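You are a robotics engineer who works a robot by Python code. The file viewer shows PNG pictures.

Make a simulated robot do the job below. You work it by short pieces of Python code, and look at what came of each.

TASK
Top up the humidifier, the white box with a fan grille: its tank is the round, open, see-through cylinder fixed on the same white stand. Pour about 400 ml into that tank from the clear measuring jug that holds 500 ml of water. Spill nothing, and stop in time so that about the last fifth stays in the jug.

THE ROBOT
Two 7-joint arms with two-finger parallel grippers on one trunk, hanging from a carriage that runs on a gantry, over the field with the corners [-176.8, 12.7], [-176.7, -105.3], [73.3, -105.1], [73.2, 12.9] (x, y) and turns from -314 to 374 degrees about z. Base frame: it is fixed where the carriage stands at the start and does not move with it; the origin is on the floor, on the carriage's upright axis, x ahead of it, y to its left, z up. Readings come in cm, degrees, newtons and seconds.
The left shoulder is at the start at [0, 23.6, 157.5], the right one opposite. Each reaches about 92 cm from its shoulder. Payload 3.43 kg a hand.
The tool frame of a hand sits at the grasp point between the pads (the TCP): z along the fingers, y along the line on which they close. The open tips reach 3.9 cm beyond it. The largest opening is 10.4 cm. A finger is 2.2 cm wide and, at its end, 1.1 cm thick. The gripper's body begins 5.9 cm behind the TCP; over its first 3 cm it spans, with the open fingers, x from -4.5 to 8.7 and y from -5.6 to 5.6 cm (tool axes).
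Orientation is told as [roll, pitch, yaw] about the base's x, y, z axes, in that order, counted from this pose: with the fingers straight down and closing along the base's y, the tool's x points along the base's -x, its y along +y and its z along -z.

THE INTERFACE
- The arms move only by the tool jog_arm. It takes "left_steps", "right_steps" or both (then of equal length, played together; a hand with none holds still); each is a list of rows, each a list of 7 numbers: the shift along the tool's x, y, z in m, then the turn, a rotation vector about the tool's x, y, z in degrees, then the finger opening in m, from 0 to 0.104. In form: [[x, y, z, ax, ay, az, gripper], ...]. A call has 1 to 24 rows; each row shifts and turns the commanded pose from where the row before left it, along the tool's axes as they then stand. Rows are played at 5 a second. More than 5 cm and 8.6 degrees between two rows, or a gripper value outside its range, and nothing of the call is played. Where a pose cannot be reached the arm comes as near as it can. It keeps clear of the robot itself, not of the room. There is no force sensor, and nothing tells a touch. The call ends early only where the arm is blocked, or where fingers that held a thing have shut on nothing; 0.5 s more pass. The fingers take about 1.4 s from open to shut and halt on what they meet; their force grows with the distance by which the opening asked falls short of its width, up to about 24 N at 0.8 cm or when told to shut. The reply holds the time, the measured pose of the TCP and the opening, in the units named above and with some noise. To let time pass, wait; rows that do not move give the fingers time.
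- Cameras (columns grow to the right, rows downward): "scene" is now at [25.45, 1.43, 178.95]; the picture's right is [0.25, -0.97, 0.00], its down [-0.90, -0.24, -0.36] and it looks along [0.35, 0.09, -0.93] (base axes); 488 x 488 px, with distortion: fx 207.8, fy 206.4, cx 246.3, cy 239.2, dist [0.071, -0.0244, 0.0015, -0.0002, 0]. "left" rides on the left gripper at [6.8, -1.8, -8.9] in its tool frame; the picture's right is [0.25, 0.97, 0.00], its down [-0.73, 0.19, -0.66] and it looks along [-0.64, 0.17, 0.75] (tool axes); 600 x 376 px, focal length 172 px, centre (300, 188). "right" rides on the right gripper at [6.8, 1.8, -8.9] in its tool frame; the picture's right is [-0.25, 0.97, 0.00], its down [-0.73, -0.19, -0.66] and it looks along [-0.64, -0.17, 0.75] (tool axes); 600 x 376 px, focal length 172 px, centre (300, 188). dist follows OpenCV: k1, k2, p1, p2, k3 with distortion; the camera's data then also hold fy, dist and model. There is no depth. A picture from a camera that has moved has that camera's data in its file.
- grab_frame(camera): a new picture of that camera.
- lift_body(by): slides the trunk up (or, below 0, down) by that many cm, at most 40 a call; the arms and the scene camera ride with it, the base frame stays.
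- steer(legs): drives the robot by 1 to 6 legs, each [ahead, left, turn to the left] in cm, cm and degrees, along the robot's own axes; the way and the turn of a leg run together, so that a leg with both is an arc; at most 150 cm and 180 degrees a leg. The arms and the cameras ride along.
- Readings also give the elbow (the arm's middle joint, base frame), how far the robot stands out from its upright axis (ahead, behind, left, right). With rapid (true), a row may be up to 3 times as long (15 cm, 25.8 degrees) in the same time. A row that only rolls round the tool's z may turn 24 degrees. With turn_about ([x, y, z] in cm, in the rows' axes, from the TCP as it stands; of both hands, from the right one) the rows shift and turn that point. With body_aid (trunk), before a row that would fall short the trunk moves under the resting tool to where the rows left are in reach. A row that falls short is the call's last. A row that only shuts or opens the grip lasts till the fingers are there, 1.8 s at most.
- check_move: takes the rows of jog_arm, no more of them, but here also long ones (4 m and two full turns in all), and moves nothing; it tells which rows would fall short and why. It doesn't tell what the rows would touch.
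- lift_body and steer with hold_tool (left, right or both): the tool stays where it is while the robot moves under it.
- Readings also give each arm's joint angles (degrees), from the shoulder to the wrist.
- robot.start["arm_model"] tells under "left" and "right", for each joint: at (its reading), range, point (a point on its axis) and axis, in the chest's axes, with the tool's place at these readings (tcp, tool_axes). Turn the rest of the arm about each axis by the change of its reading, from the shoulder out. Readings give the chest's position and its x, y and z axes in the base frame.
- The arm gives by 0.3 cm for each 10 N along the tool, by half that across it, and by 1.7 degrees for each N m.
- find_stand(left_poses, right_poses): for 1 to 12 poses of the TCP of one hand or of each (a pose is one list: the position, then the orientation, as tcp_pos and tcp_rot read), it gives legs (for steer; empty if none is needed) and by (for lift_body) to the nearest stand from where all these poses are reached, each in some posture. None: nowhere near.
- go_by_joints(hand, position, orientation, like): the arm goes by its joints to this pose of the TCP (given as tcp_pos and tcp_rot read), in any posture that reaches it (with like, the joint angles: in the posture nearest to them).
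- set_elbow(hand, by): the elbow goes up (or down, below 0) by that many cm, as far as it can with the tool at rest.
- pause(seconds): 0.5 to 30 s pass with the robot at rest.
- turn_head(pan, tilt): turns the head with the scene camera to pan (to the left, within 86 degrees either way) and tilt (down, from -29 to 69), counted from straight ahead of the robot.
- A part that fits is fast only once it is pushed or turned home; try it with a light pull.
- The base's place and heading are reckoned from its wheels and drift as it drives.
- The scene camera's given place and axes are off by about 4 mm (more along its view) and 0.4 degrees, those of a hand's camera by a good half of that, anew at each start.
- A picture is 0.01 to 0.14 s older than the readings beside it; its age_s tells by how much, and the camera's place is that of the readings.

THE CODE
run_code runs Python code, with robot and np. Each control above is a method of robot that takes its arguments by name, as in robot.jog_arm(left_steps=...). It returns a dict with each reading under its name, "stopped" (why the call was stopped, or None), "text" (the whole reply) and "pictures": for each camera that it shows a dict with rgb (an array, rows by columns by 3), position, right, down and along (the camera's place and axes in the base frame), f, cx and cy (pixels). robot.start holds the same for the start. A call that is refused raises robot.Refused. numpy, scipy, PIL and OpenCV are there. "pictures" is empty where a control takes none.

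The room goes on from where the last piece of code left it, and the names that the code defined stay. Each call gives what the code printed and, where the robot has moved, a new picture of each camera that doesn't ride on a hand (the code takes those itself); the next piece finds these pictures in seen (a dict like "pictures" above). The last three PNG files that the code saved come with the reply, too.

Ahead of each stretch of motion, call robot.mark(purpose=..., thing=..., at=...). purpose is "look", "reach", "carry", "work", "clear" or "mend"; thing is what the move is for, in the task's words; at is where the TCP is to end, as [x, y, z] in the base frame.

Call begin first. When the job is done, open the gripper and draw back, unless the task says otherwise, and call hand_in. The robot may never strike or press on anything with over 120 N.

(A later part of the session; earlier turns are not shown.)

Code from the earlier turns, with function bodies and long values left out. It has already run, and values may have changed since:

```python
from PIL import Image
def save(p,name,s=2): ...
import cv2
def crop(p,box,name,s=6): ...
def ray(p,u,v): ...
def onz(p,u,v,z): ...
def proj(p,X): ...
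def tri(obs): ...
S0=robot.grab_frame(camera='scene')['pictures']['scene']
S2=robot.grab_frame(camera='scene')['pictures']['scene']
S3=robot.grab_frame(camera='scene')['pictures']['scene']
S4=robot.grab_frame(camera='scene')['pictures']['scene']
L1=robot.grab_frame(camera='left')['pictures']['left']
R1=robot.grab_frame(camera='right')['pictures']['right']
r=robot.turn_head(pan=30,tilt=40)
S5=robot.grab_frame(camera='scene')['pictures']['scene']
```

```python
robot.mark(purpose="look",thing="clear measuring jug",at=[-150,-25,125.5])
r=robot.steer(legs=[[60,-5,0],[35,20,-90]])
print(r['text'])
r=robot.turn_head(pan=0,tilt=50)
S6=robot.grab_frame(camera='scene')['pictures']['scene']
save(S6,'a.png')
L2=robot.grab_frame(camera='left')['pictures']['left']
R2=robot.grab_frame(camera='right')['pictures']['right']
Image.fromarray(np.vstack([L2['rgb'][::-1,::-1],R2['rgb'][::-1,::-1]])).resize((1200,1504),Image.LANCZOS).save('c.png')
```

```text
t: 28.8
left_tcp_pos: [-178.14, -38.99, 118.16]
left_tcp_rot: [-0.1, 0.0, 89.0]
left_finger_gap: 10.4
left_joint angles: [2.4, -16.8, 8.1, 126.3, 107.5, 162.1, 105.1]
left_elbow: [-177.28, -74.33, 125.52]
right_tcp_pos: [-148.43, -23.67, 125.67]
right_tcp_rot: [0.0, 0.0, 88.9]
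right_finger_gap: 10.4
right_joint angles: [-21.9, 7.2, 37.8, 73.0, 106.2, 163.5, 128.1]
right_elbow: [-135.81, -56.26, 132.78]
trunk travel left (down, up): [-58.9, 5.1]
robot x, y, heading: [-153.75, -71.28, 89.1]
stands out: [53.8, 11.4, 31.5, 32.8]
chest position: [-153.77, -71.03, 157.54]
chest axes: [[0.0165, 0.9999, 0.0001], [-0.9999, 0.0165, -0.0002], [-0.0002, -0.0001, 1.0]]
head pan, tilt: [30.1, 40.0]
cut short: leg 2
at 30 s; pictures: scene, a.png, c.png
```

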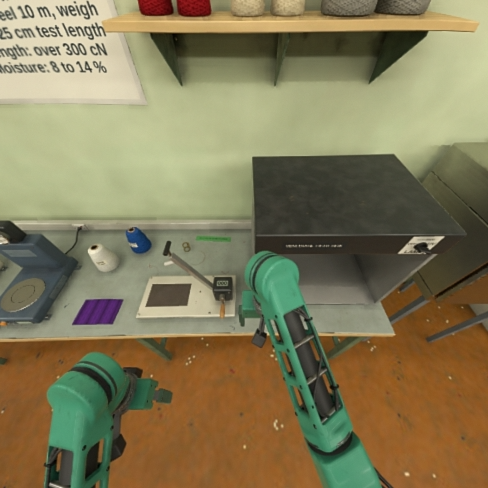

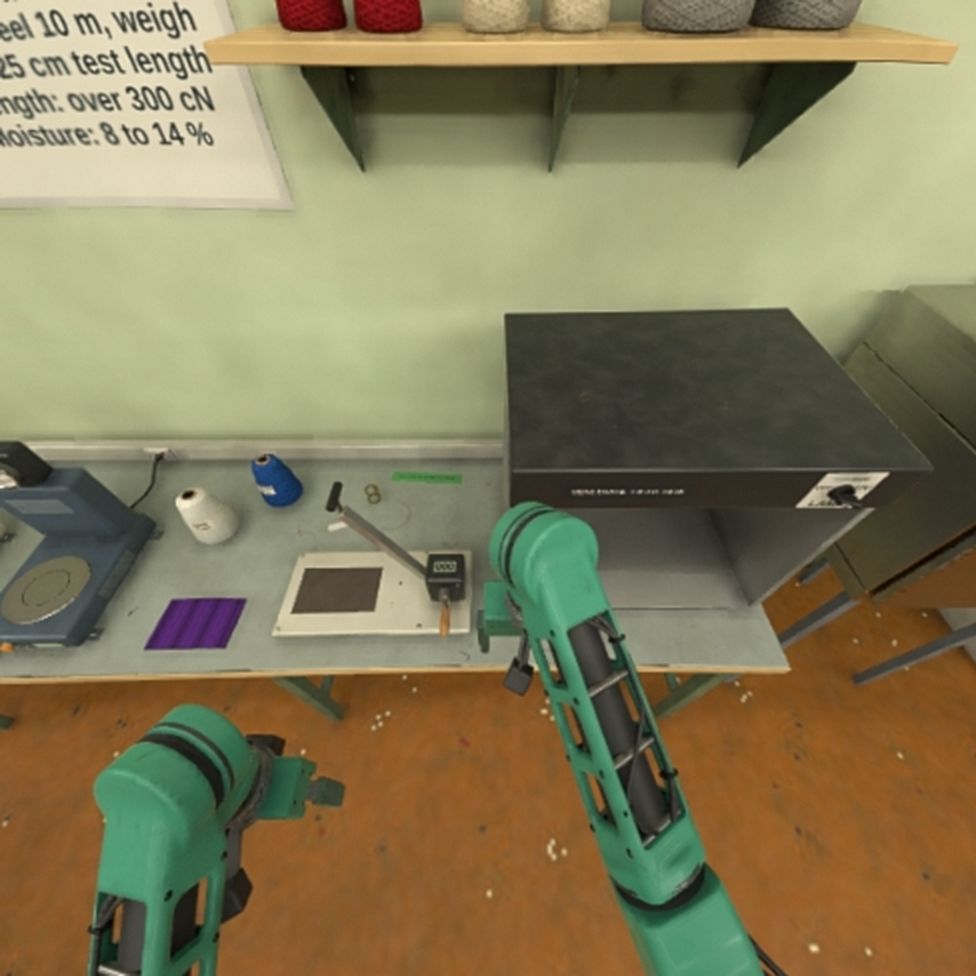

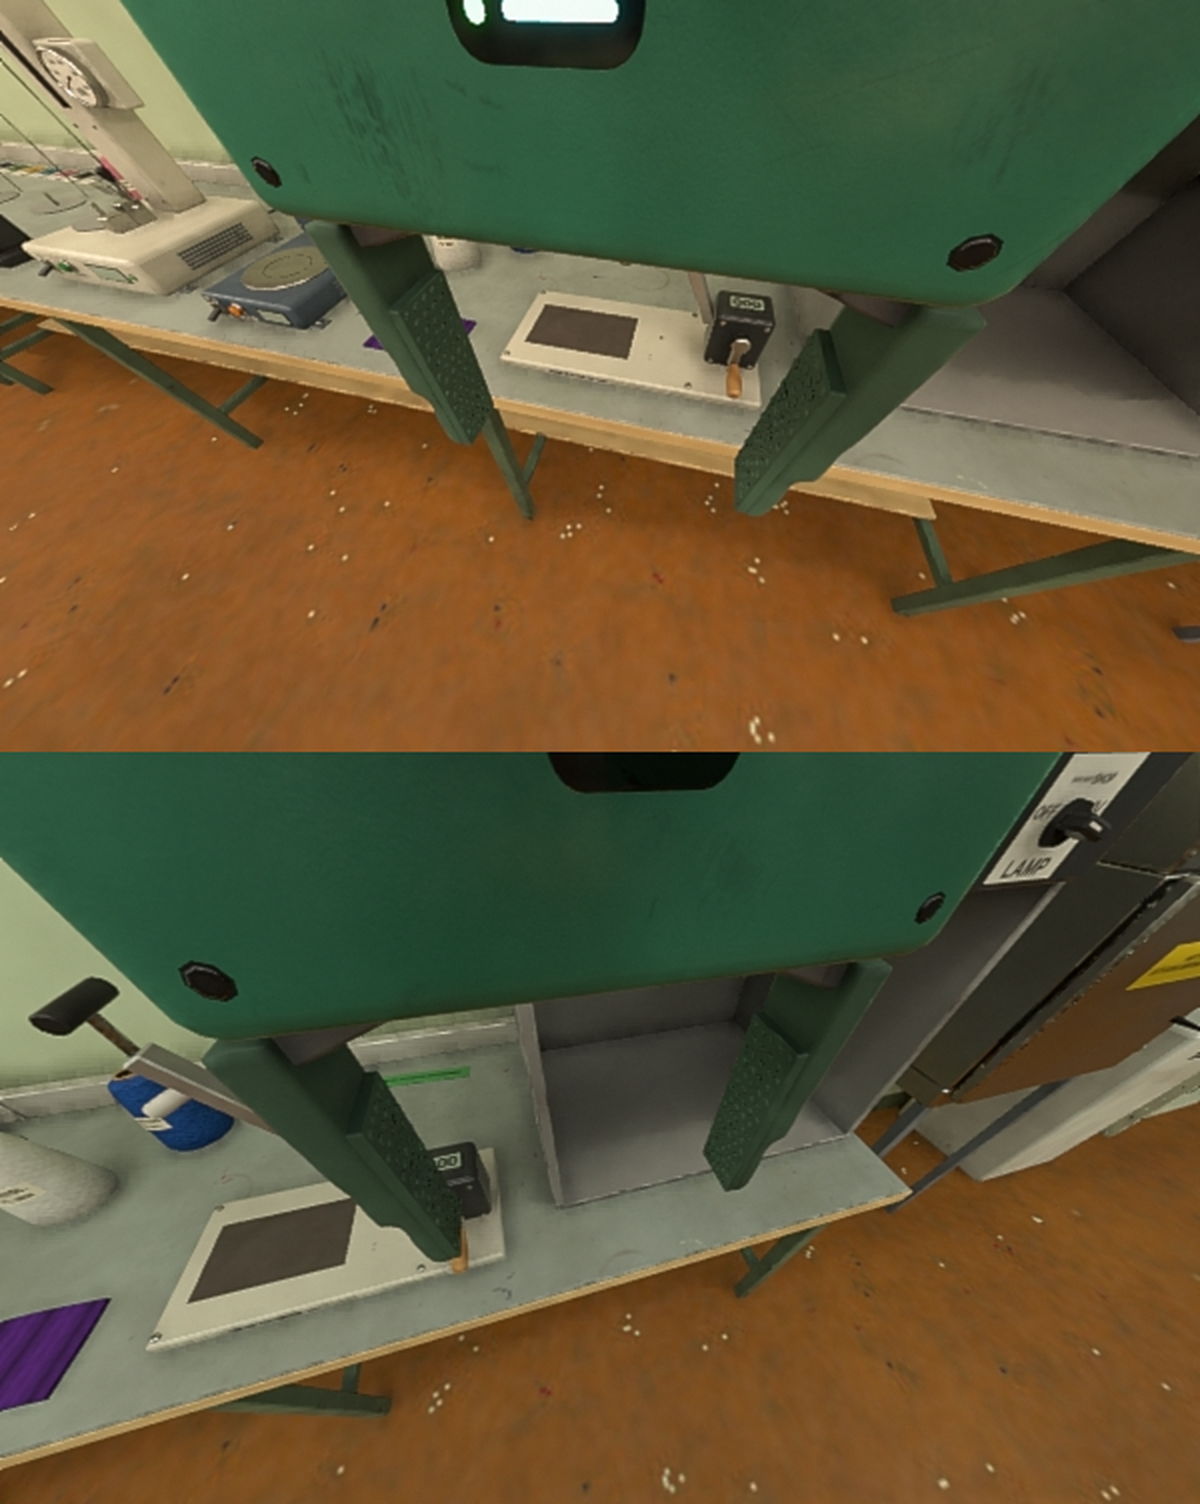

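```python
def flip(p): return {'rgb':p['rgb'][::-1,::-1]}
crop(flip(R1),(260,60,560,260),'a.png',4)
crop(S2,(210,230,310,340),'b.png',9)
crop(S0,(160,335,245,420),'c.png',11)
```

```text
at 30 s; pictures: a.png, b.png, c.png
```

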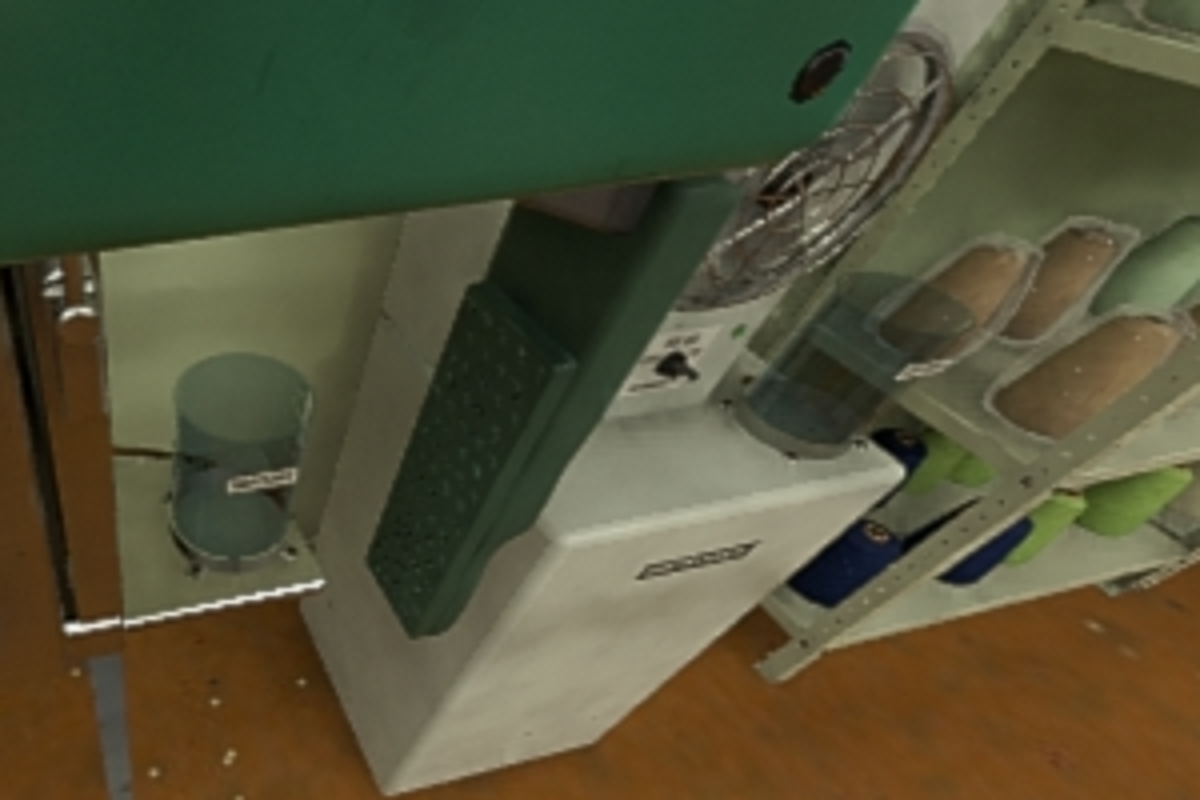

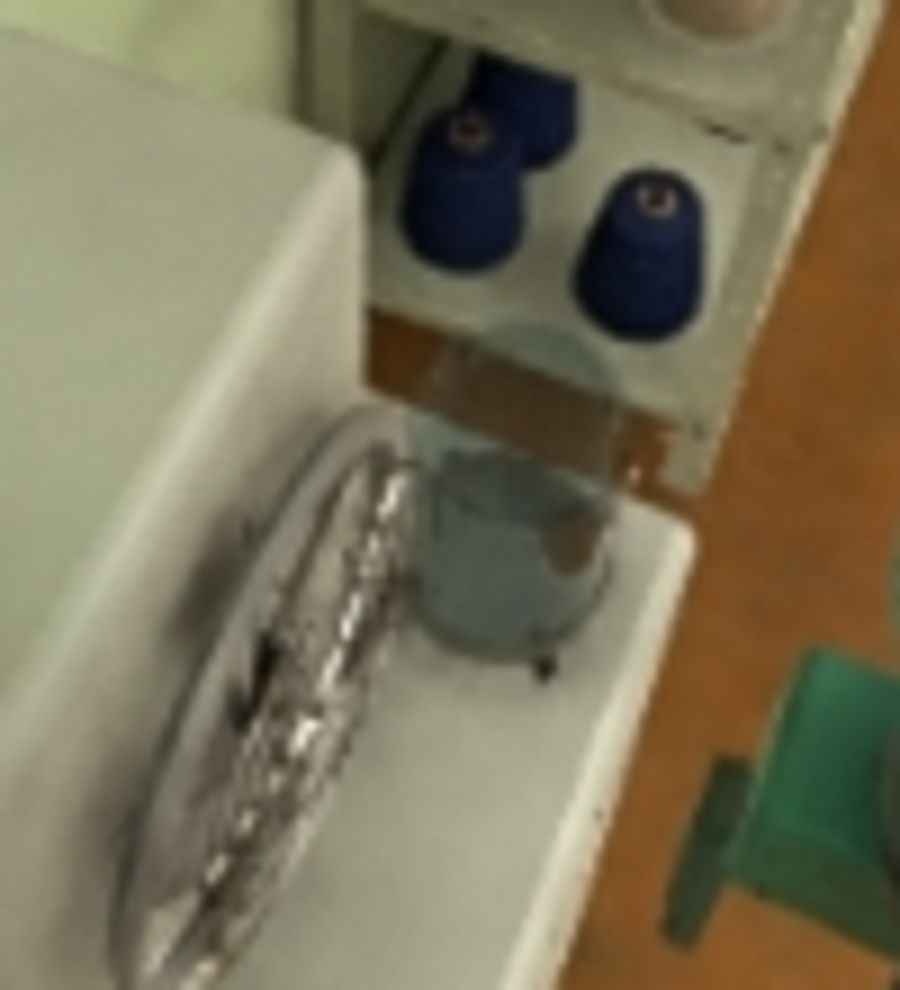

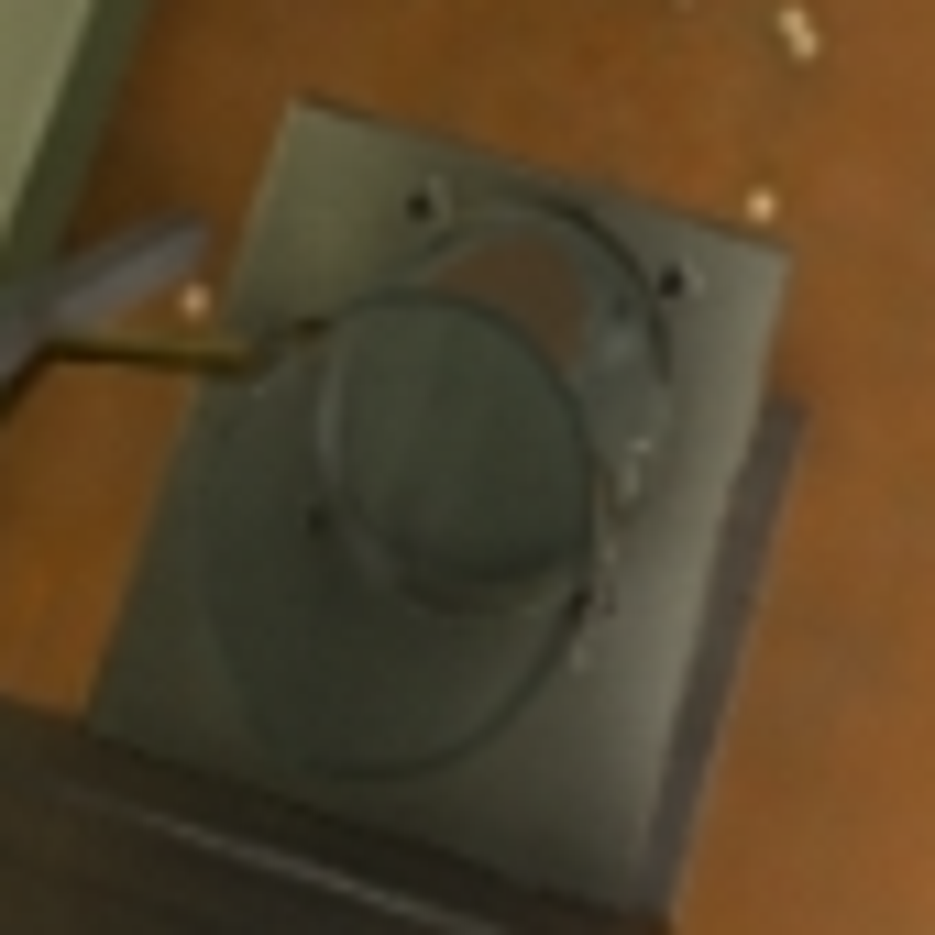

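```python
crop(flip(L2),(0,0,200,170),'a.png',6)
crop(S6,(0,200,260,350),'b.png',5)
crop(S5,(408,90,488,270),'c.png',6)
```

```text
at 30 s; pictures: a.png, b.png, c.png
```

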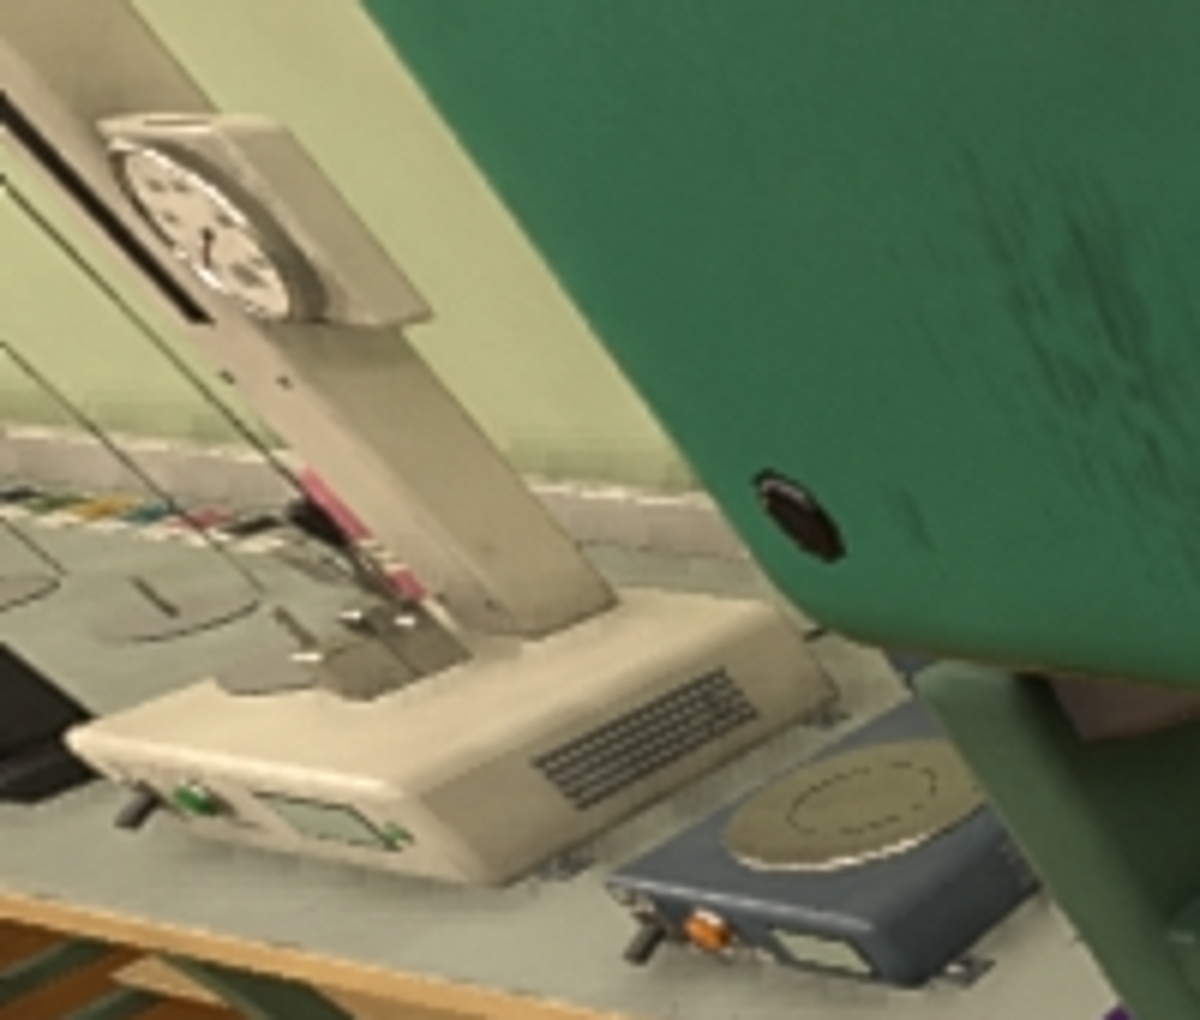

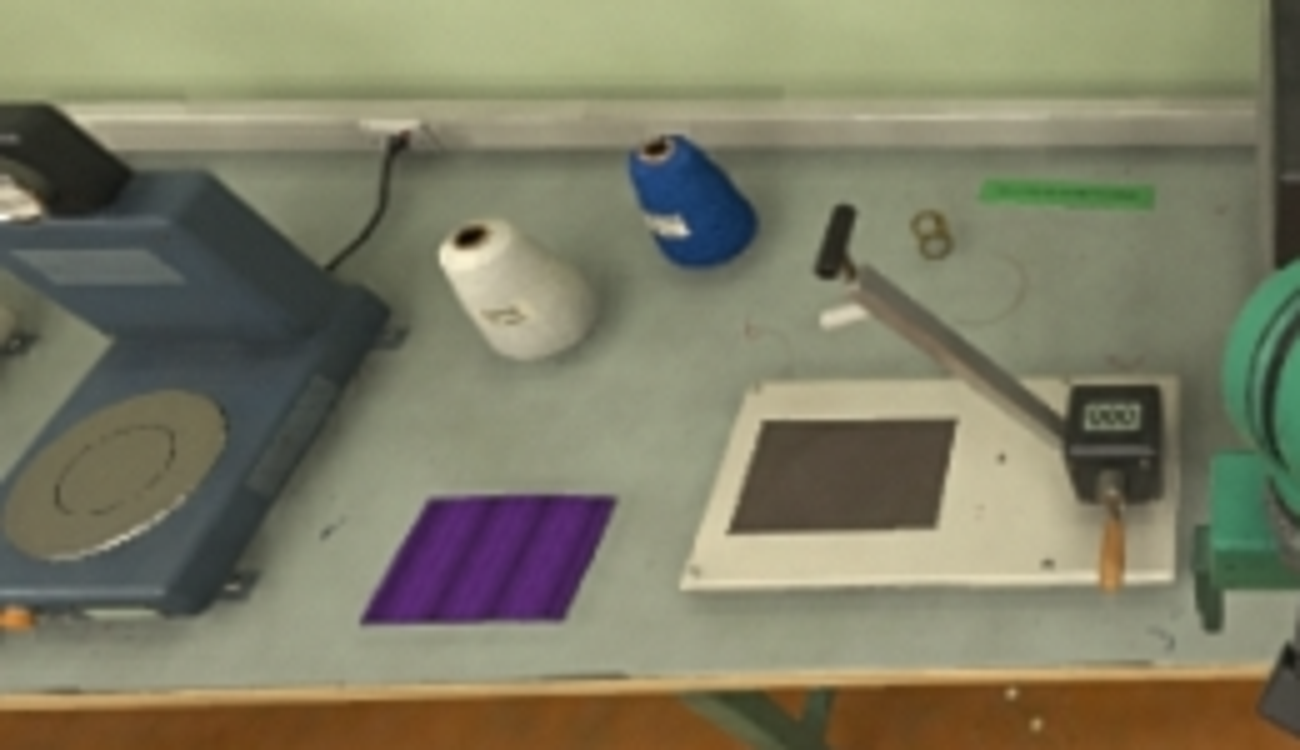

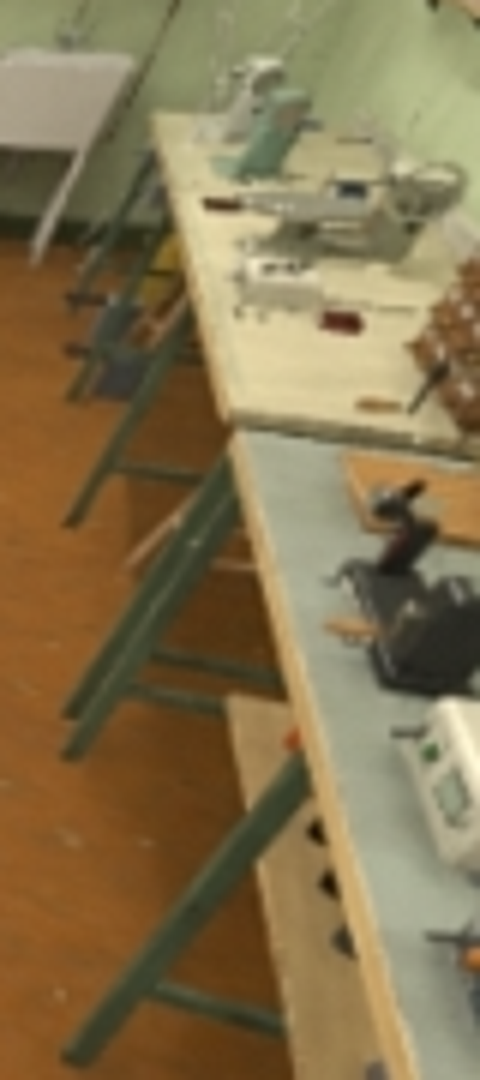

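```python
robot.mark(purpose="look",thing="clear measuring jug",at=[80,-28,125.5])
r=robot.steer(legs=[[0,-150,0],[8,-70,-10]])
print(r['text'])
S7=robot.grab_frame(camera='scene')['pictures']['scene']
save(S7,'a.png')
L3=robot.grab_frame(camera='left')['pictures']['left']
R3=robot.grab_frame(camera='right')['pictures']['right']
Image.fromarray(np.vstack([L3['rgb'][::-1,::-1],R3['rgb'][::-1,::-1]])).resize((1200,1504),Image.LANCZOS).save('c.png')
```

```text
t: 41.2
left_tcp_pos: [48.39, -35.56, 118.09]
left_tcp_rot: [0.0, 0.0, 80.0]
left_finger_gap: 10.4
left_joint angles: [2.4, -16.8, 8.0, 126.3, 107.5, 162.0, 105.1]
left_elbow: [43.64, -70.3, 125.34]
right_tcp_pos: [80.04, -25.07, 125.54]
right_tcp_rot: [0.0, 0.0, 80.0]
right_finger_gap: 10.4
right_joint angles: [-22.0, 7.2, 37.7, 73.0, 106.2, 163.5, 128.1]
right_elbow: [87.43, -59.48, 132.85]
trunk travel left (down, up): [-58.9, 5.1]
robot x, y, heading: [67.83, -71.01, 79.8]
stands out: [53.8, 11.4, 31.6, 32.8]
chest position: [67.33, -70.98, 157.48]
chest axes: [[0.1729, 0.9849, -0.0001], [-0.9849, 0.1729, 0.0001], [0.0001, 0.0001, 1.0]]
head pan, tilt: [0.1, 50.1]
at 41 s; pictures: scene, a.png, c.png
```

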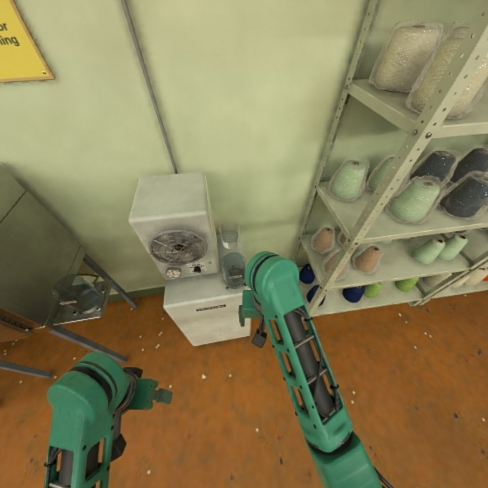

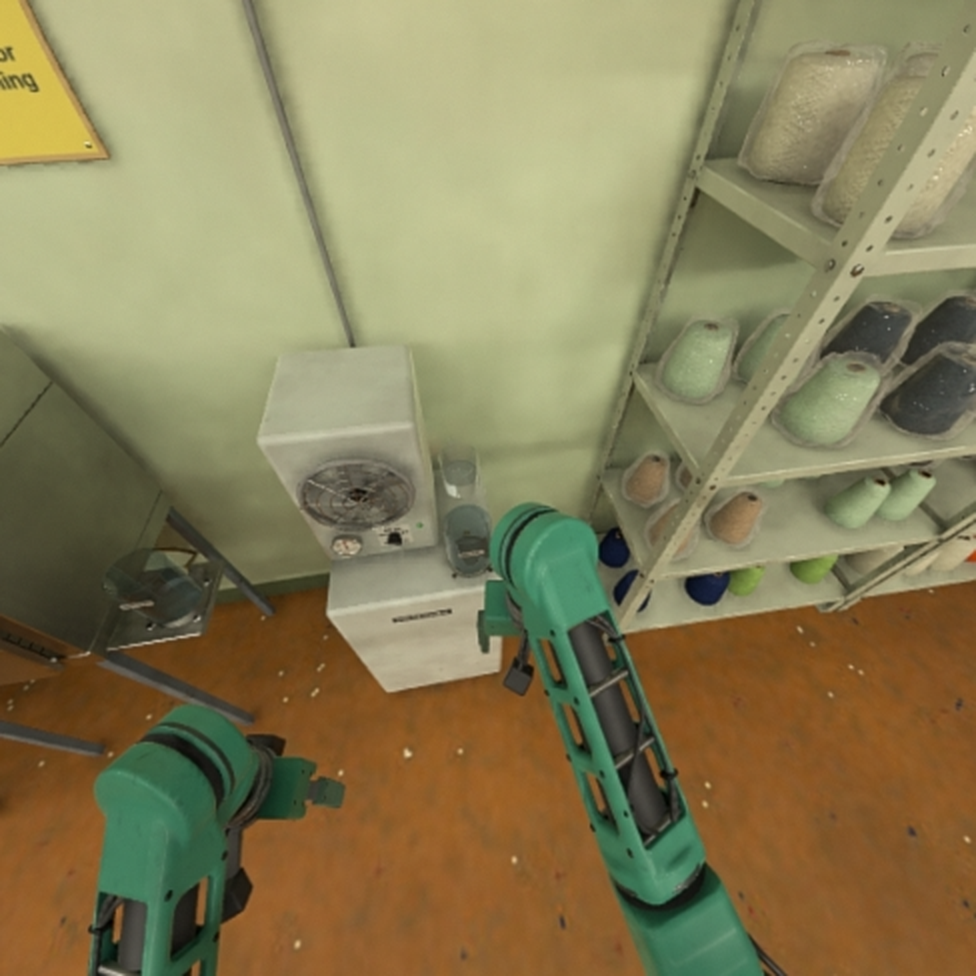

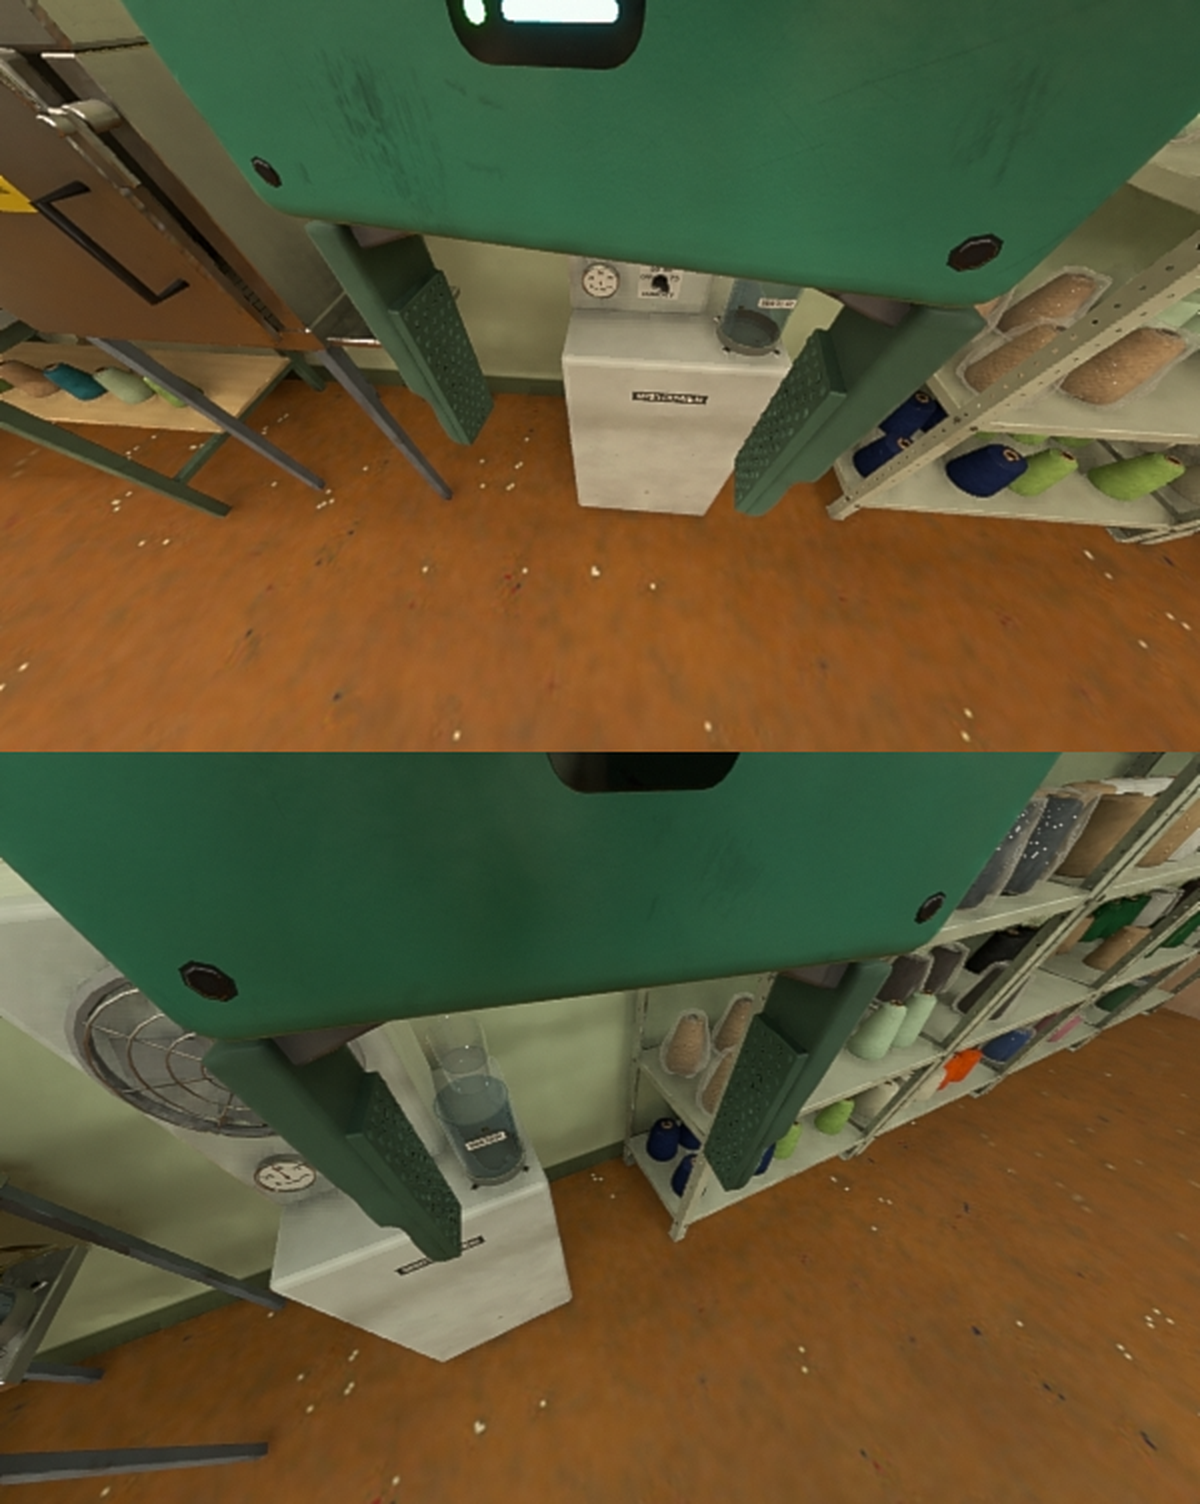

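```python
def grab(c,n=6):
    ps=[robot.grab_frame(camera=c)['pictures'][c] for i in range(n)]
    p=dict(ps[-1]); p['rgb']=np.mean([np.asarray(q['rgb'],float) for q in ps],0)
    for k in ['position','right','down','along']: p[k]=np.mean([q[k] for q in ps],0)
    return p
from PIL import ImageDraw
def crop(p,box,name,s=6,grid=10,pts=None,gain=False,rot=0):
    a=np.asarray(p['rgb'],float)[box[1]:box[3],box[0]:box[2]]
    if gain:
        lo,hi=np.percentile(a,[1,99.5]); a=(a-lo)/(hi-lo)*255
    a=cv2.resize(a,None,fx=s,fy=s,interpolation=cv2.INTER_CUBIC)
    im=Image.fromarray(np.clip(a,0,255).astype('uint8')); d=ImageDraw.Draw(im)
    if grid:
        for u in range(-(-box[0]//grid)*grid,box[2],grid):
            x=(u-box[0]+.5)*s; d.line([x,0,x,8],fill='yellow'); d.text((x+2,8),str(u),fill='yellow')
        for v in range(-(-box[1]//grid)*grid,box[3],grid):
            y=(v-box[1]+.5)*s; d.line([0,y,8,y],fill='yellow'); d.text((10,y-5),str(v),fill='yellow')
    if pts is not None:
        for u,v in proj(p,pts):
            x=(u-box[0]+.5)*s;y=(v-box[1]+.5)*s; d.ellipse([x-1,y-1,x+1,y+1],fill='red')
    if rot: im=im.rotate(rot,expand=True)
    im.save(name)
S7=grab('scene');R3=grab('right');L3=grab('left')
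crop(S7,(200,212,270,300),'a.png',12,gain=True)
crop(R3,(320,145,420,255),'b.png',10,gain=True)
crop(L3,(185,180,265,250),'c.png',10,gain=True)
```

```text
at 41 s; pictures: a.png, b.png, c.png
```

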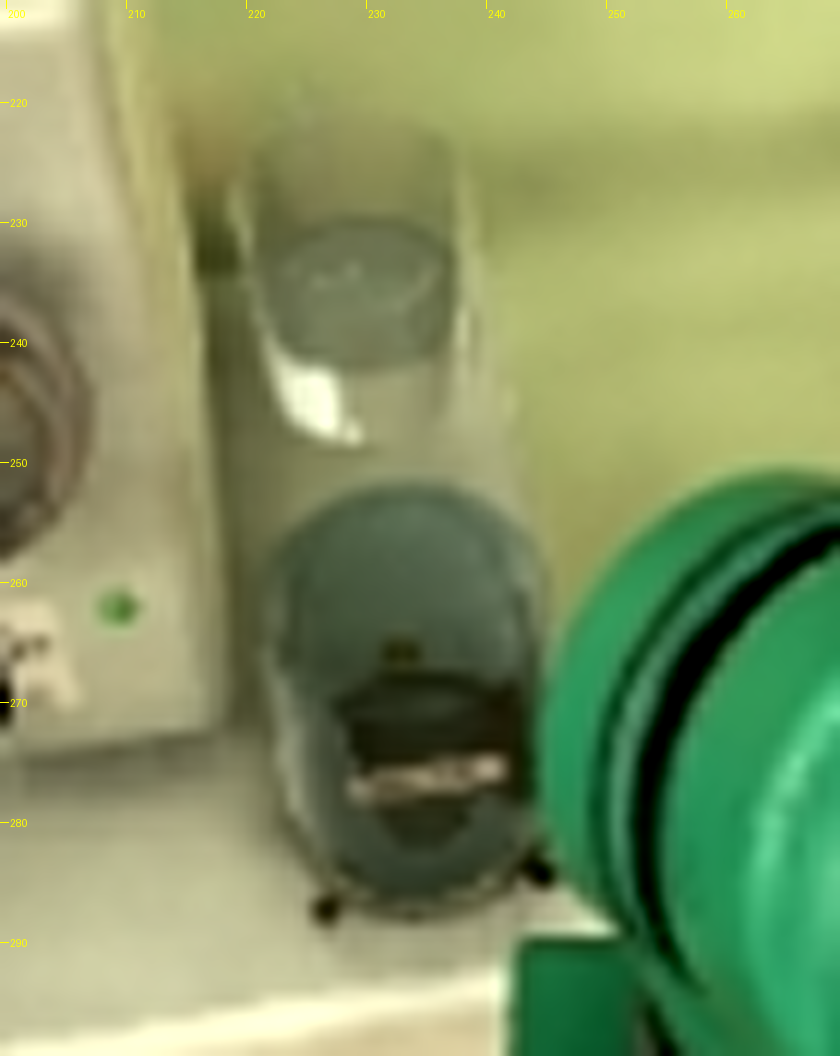

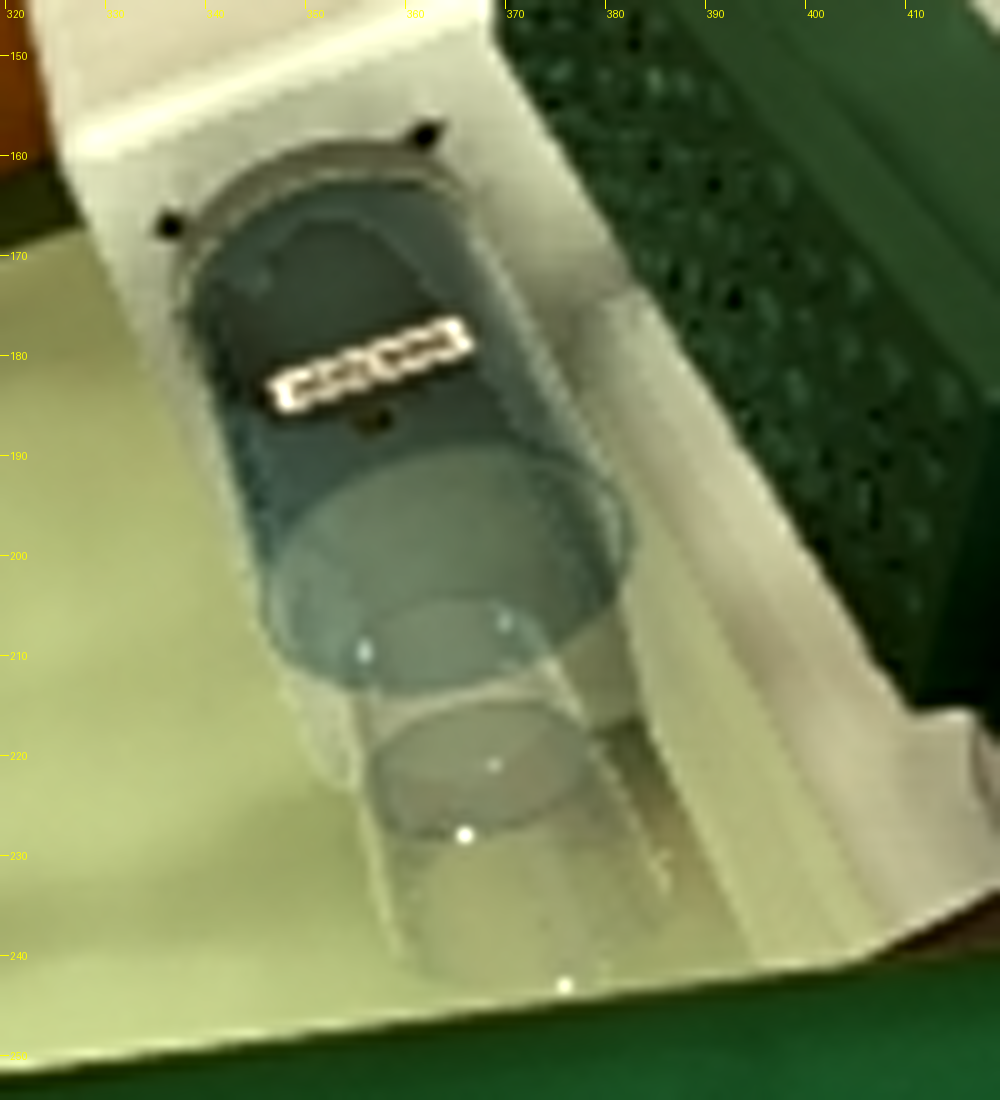

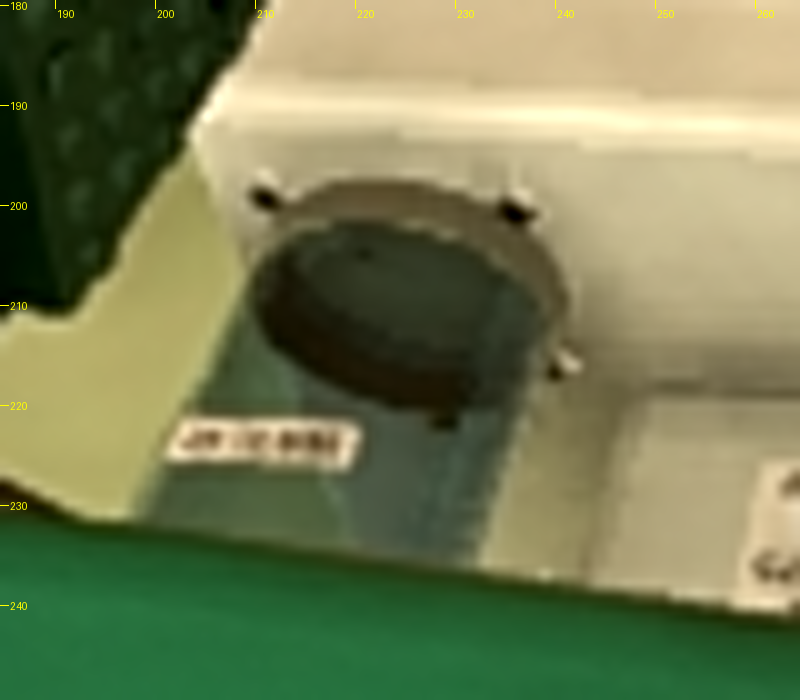

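```python
print('bolt L',tri([(S7,226.6,287.3),(R3,362,158),(L3,236,200.6)]))
print('bolt R',tri([(S7,244.5,284.2),(R3,336.5,167),(L3,211,199.2)]))
print('rim c',tri([(S7,233,261),(R3,364,201.3)]))
print('water c',tri([(S7,229.2,235.8),(R3,367.5,221.5)]))
print('hum front corner',tri([(S7,217.6,272),(R3,379.5,174),(L3,248.5,219.3)]))
print('stand back',tri([(S7,217.5,234),(R3,382,217)]))
print('stand FL',tri([(S7,163.5,306),(R3,599-136,375-(1285-752)/2),(L3,599-282,375-178)]))
print('stand FR',tri([(R3,326,159),(L3,203.5,192)]))
print('hum top',[onz(S7,u,v,125) for u,v in [(129,219),(208,212),(204,173),(139,176)]])
print('shelf leg',onz(R3,599-339,375-(1240-752)/2,0),onz(L3,599-418,375-259,0),onz(R3,599-314,375-(1163-752)/2,0))
print('wall',onz(S7,140,297,0),onz(R3,599-290,375-(1175-752)/2,0))
print(S7['position'],R3['position'])
```

```text
bolt L (array([70.58,  9.28, 78.04]), [0.2920379882273237, 0.3578625360480588, 0.3605628868926655])
bolt R (array([80.48,  9.39, 77.93]), [0.331871809721532, 0.3112091239233869, 0.3896962107494995])
rim c (array([75.34, 14.89, 94.16]), [0.3751937519248146, 0.3751937519248117])
water c (array([75.91, 40.81, 83.96]), [0.3473856714207082, 0.3473856714206921])
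hum front corner (array([66.3 , 18.38, 79.9 ]), [0.6457523951941384, 0.6540183922949224, 0.18700604322414374])
stand back (array([68.55, 48.57, 78.2 ]), [0.5784715747234589, 0.5784715747234626])
stand FL (array([38.14,  5.01, 77.49]), [0.3600774368133204, 0.30660041669664084, 0.2519121831716891])
stand FR (array([82.54,  4.58, 78.02]), [0.4475825538805519, 0.4475825538805605])
hum top [array([ 38.61,  19.99, 125.  ]), array([ 67.84,  19.04, 125.  ]), array([ 67.57,  46.77, 125.  ]), array([ 38.16,  48.77, 125.  ])]
shelf leg [130.08   6.24   0.  ] [130.75   6.36   0.  ] [129.45  47.87   0.  ]
wall [-8.34 54.53  0.  ] [106.18  51.18   0.  ]
[ 72.25 -43.7  181.15] [ 77.2  -31.41 134.51]
at 41 s; pictures: none, as the robot has not moved
```

```python
robot.mark(purpose="reach",thing="clear measuring jug",at=[84,12,125.5])
r=robot.steer(legs=[[37,3,0]])
print(r['text'])
S8=grab('scene');R4=grab('right');L4=grab('left')
def around(p,X,w,h=None):
    h=h or w
    u,v=proj(p,X)[0]; H,W=p['rgb'].shape[:2]
    return (int(max(0,u-w)),int(max(0,v-h)),int(min(W,u+w)),int(min(H,v+h)))
crop(S8,around(S8,[76,32,85],42),'a.png',12,gain=True)
crop(R4,around(R4,[76,30,85],85),'b.png',6,gain=True)
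```

```text
t: 43.7
left_tcp_pos: [51.65, 1.62, 118.23]
left_tcp_rot: [0.0, 0.1, 80.2]
left_finger_gap: 10.4
left_joint angles: [2.4, -16.8, 8.0, 126.3, 107.5, 162.0, 105.1]
left_elbow: [47.07, -33.08, 125.51]
right_tcp_pos: [83.23, 12.15, 125.67]
right_tcp_rot: [0.0, 0.0, 80.2]
right_finger_gap: 10.4
right_joint angles: [-22.0, 7.2, 37.8, 73.0, 106.1, 163.5, 128.1]
right_elbow: [90.79, -22.2, 132.78]
trunk travel left (down, up): [-58.9, 5.1]
robot x, y, heading: [71.01, -33.89, 80.2]
stands out: [53.8, 11.4, 31.5, 32.8]
chest position: [70.83, -33.95, 157.53]
chest axes: [[0.17, 0.9854, 0.0001], [-0.9854, 0.17, 0.0], [0.0, -0.0001, 1.0]]
head pan, tilt: [0.1, 50.1]
at 44 s; pictures: scene, a.png, b.png
```

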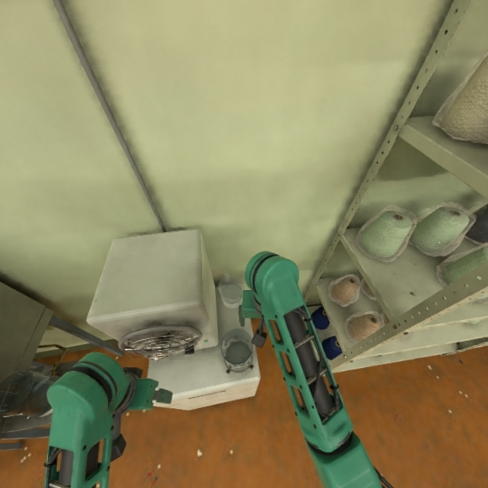

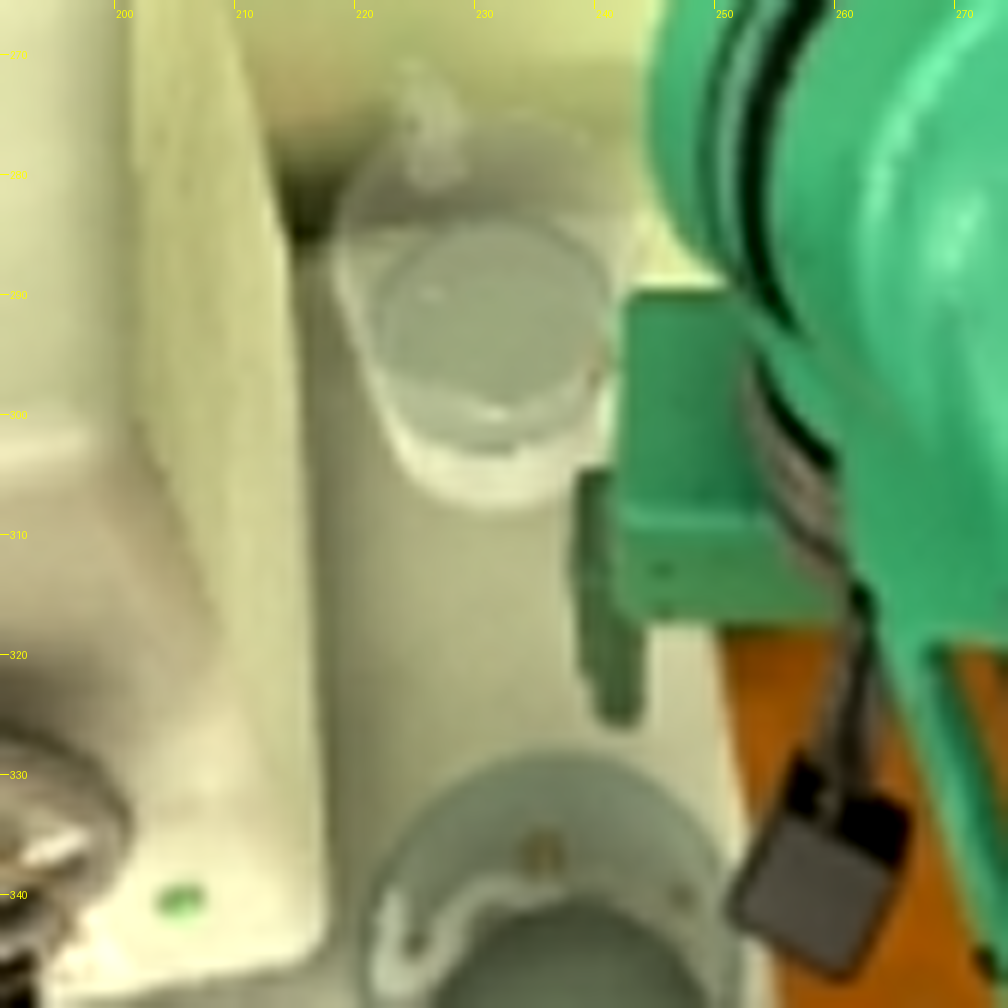

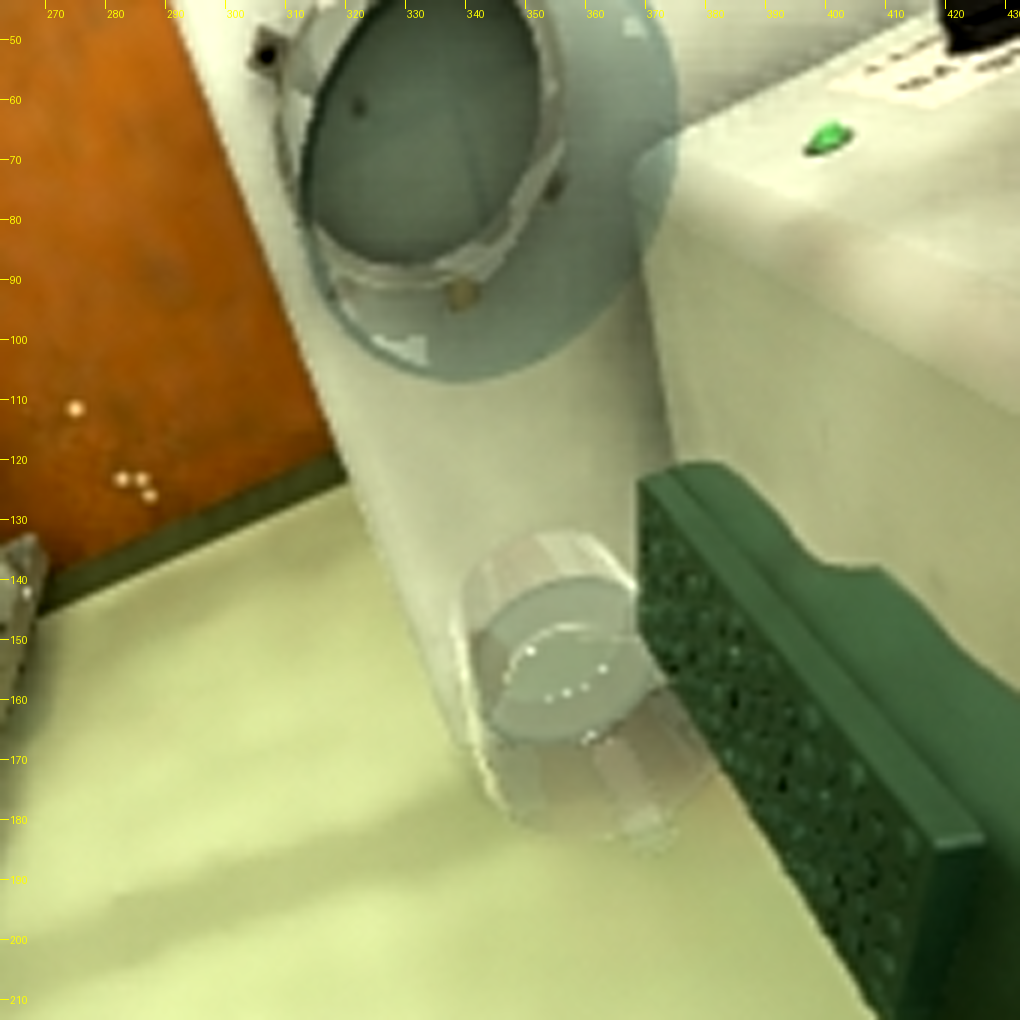

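```python
from scipy.optimize import least_squares
def circ(c,r,n=40):
    t=np.linspace(0,2*np.pi,n,endpoint=False); return np.c_[c[0]+r*np.cos(t),c[1]+r*np.sin(t),np.full(n,c[2])]
def fitc(obs,x0,z=None):
    def f(x):
        zz=x[2] if z is None else z
        e=[]
        for p,pts in obs:
            P=proj(p,circ([x[0],x[1],zz],x[3],720)); c=P.mean(0)
            for q in pts:
                d=np.linalg.norm(P-q,axis=1);i=d.argmin()
                t=P[(i+1)%720]-P[i-1];n=np.array([t[1],-t[0]]);n/=np.linalg.norm(n)
                e.append(n@(np.array(q)-P[i]))
        return np.array(e+[1e-3*(x[2]-x0[2])])
    s=least_squares(f,x0,diff_step=1e-4); return s.x,np.sqrt(np.mean(s.fun**2))
S8=grab('scene',25);R4=grab('right',25)
crop(S8,(208,265,253,315),'a.png',20,grid=5,gain=True)
crop(R4,(328,122,393,195),'b.png',14,grid=5,gain=True)
crop(R4,(290,10,390,120),'c.png',9,gain=True)
```

```text
at 44 s; pictures: a.png, b.png, c.png
```

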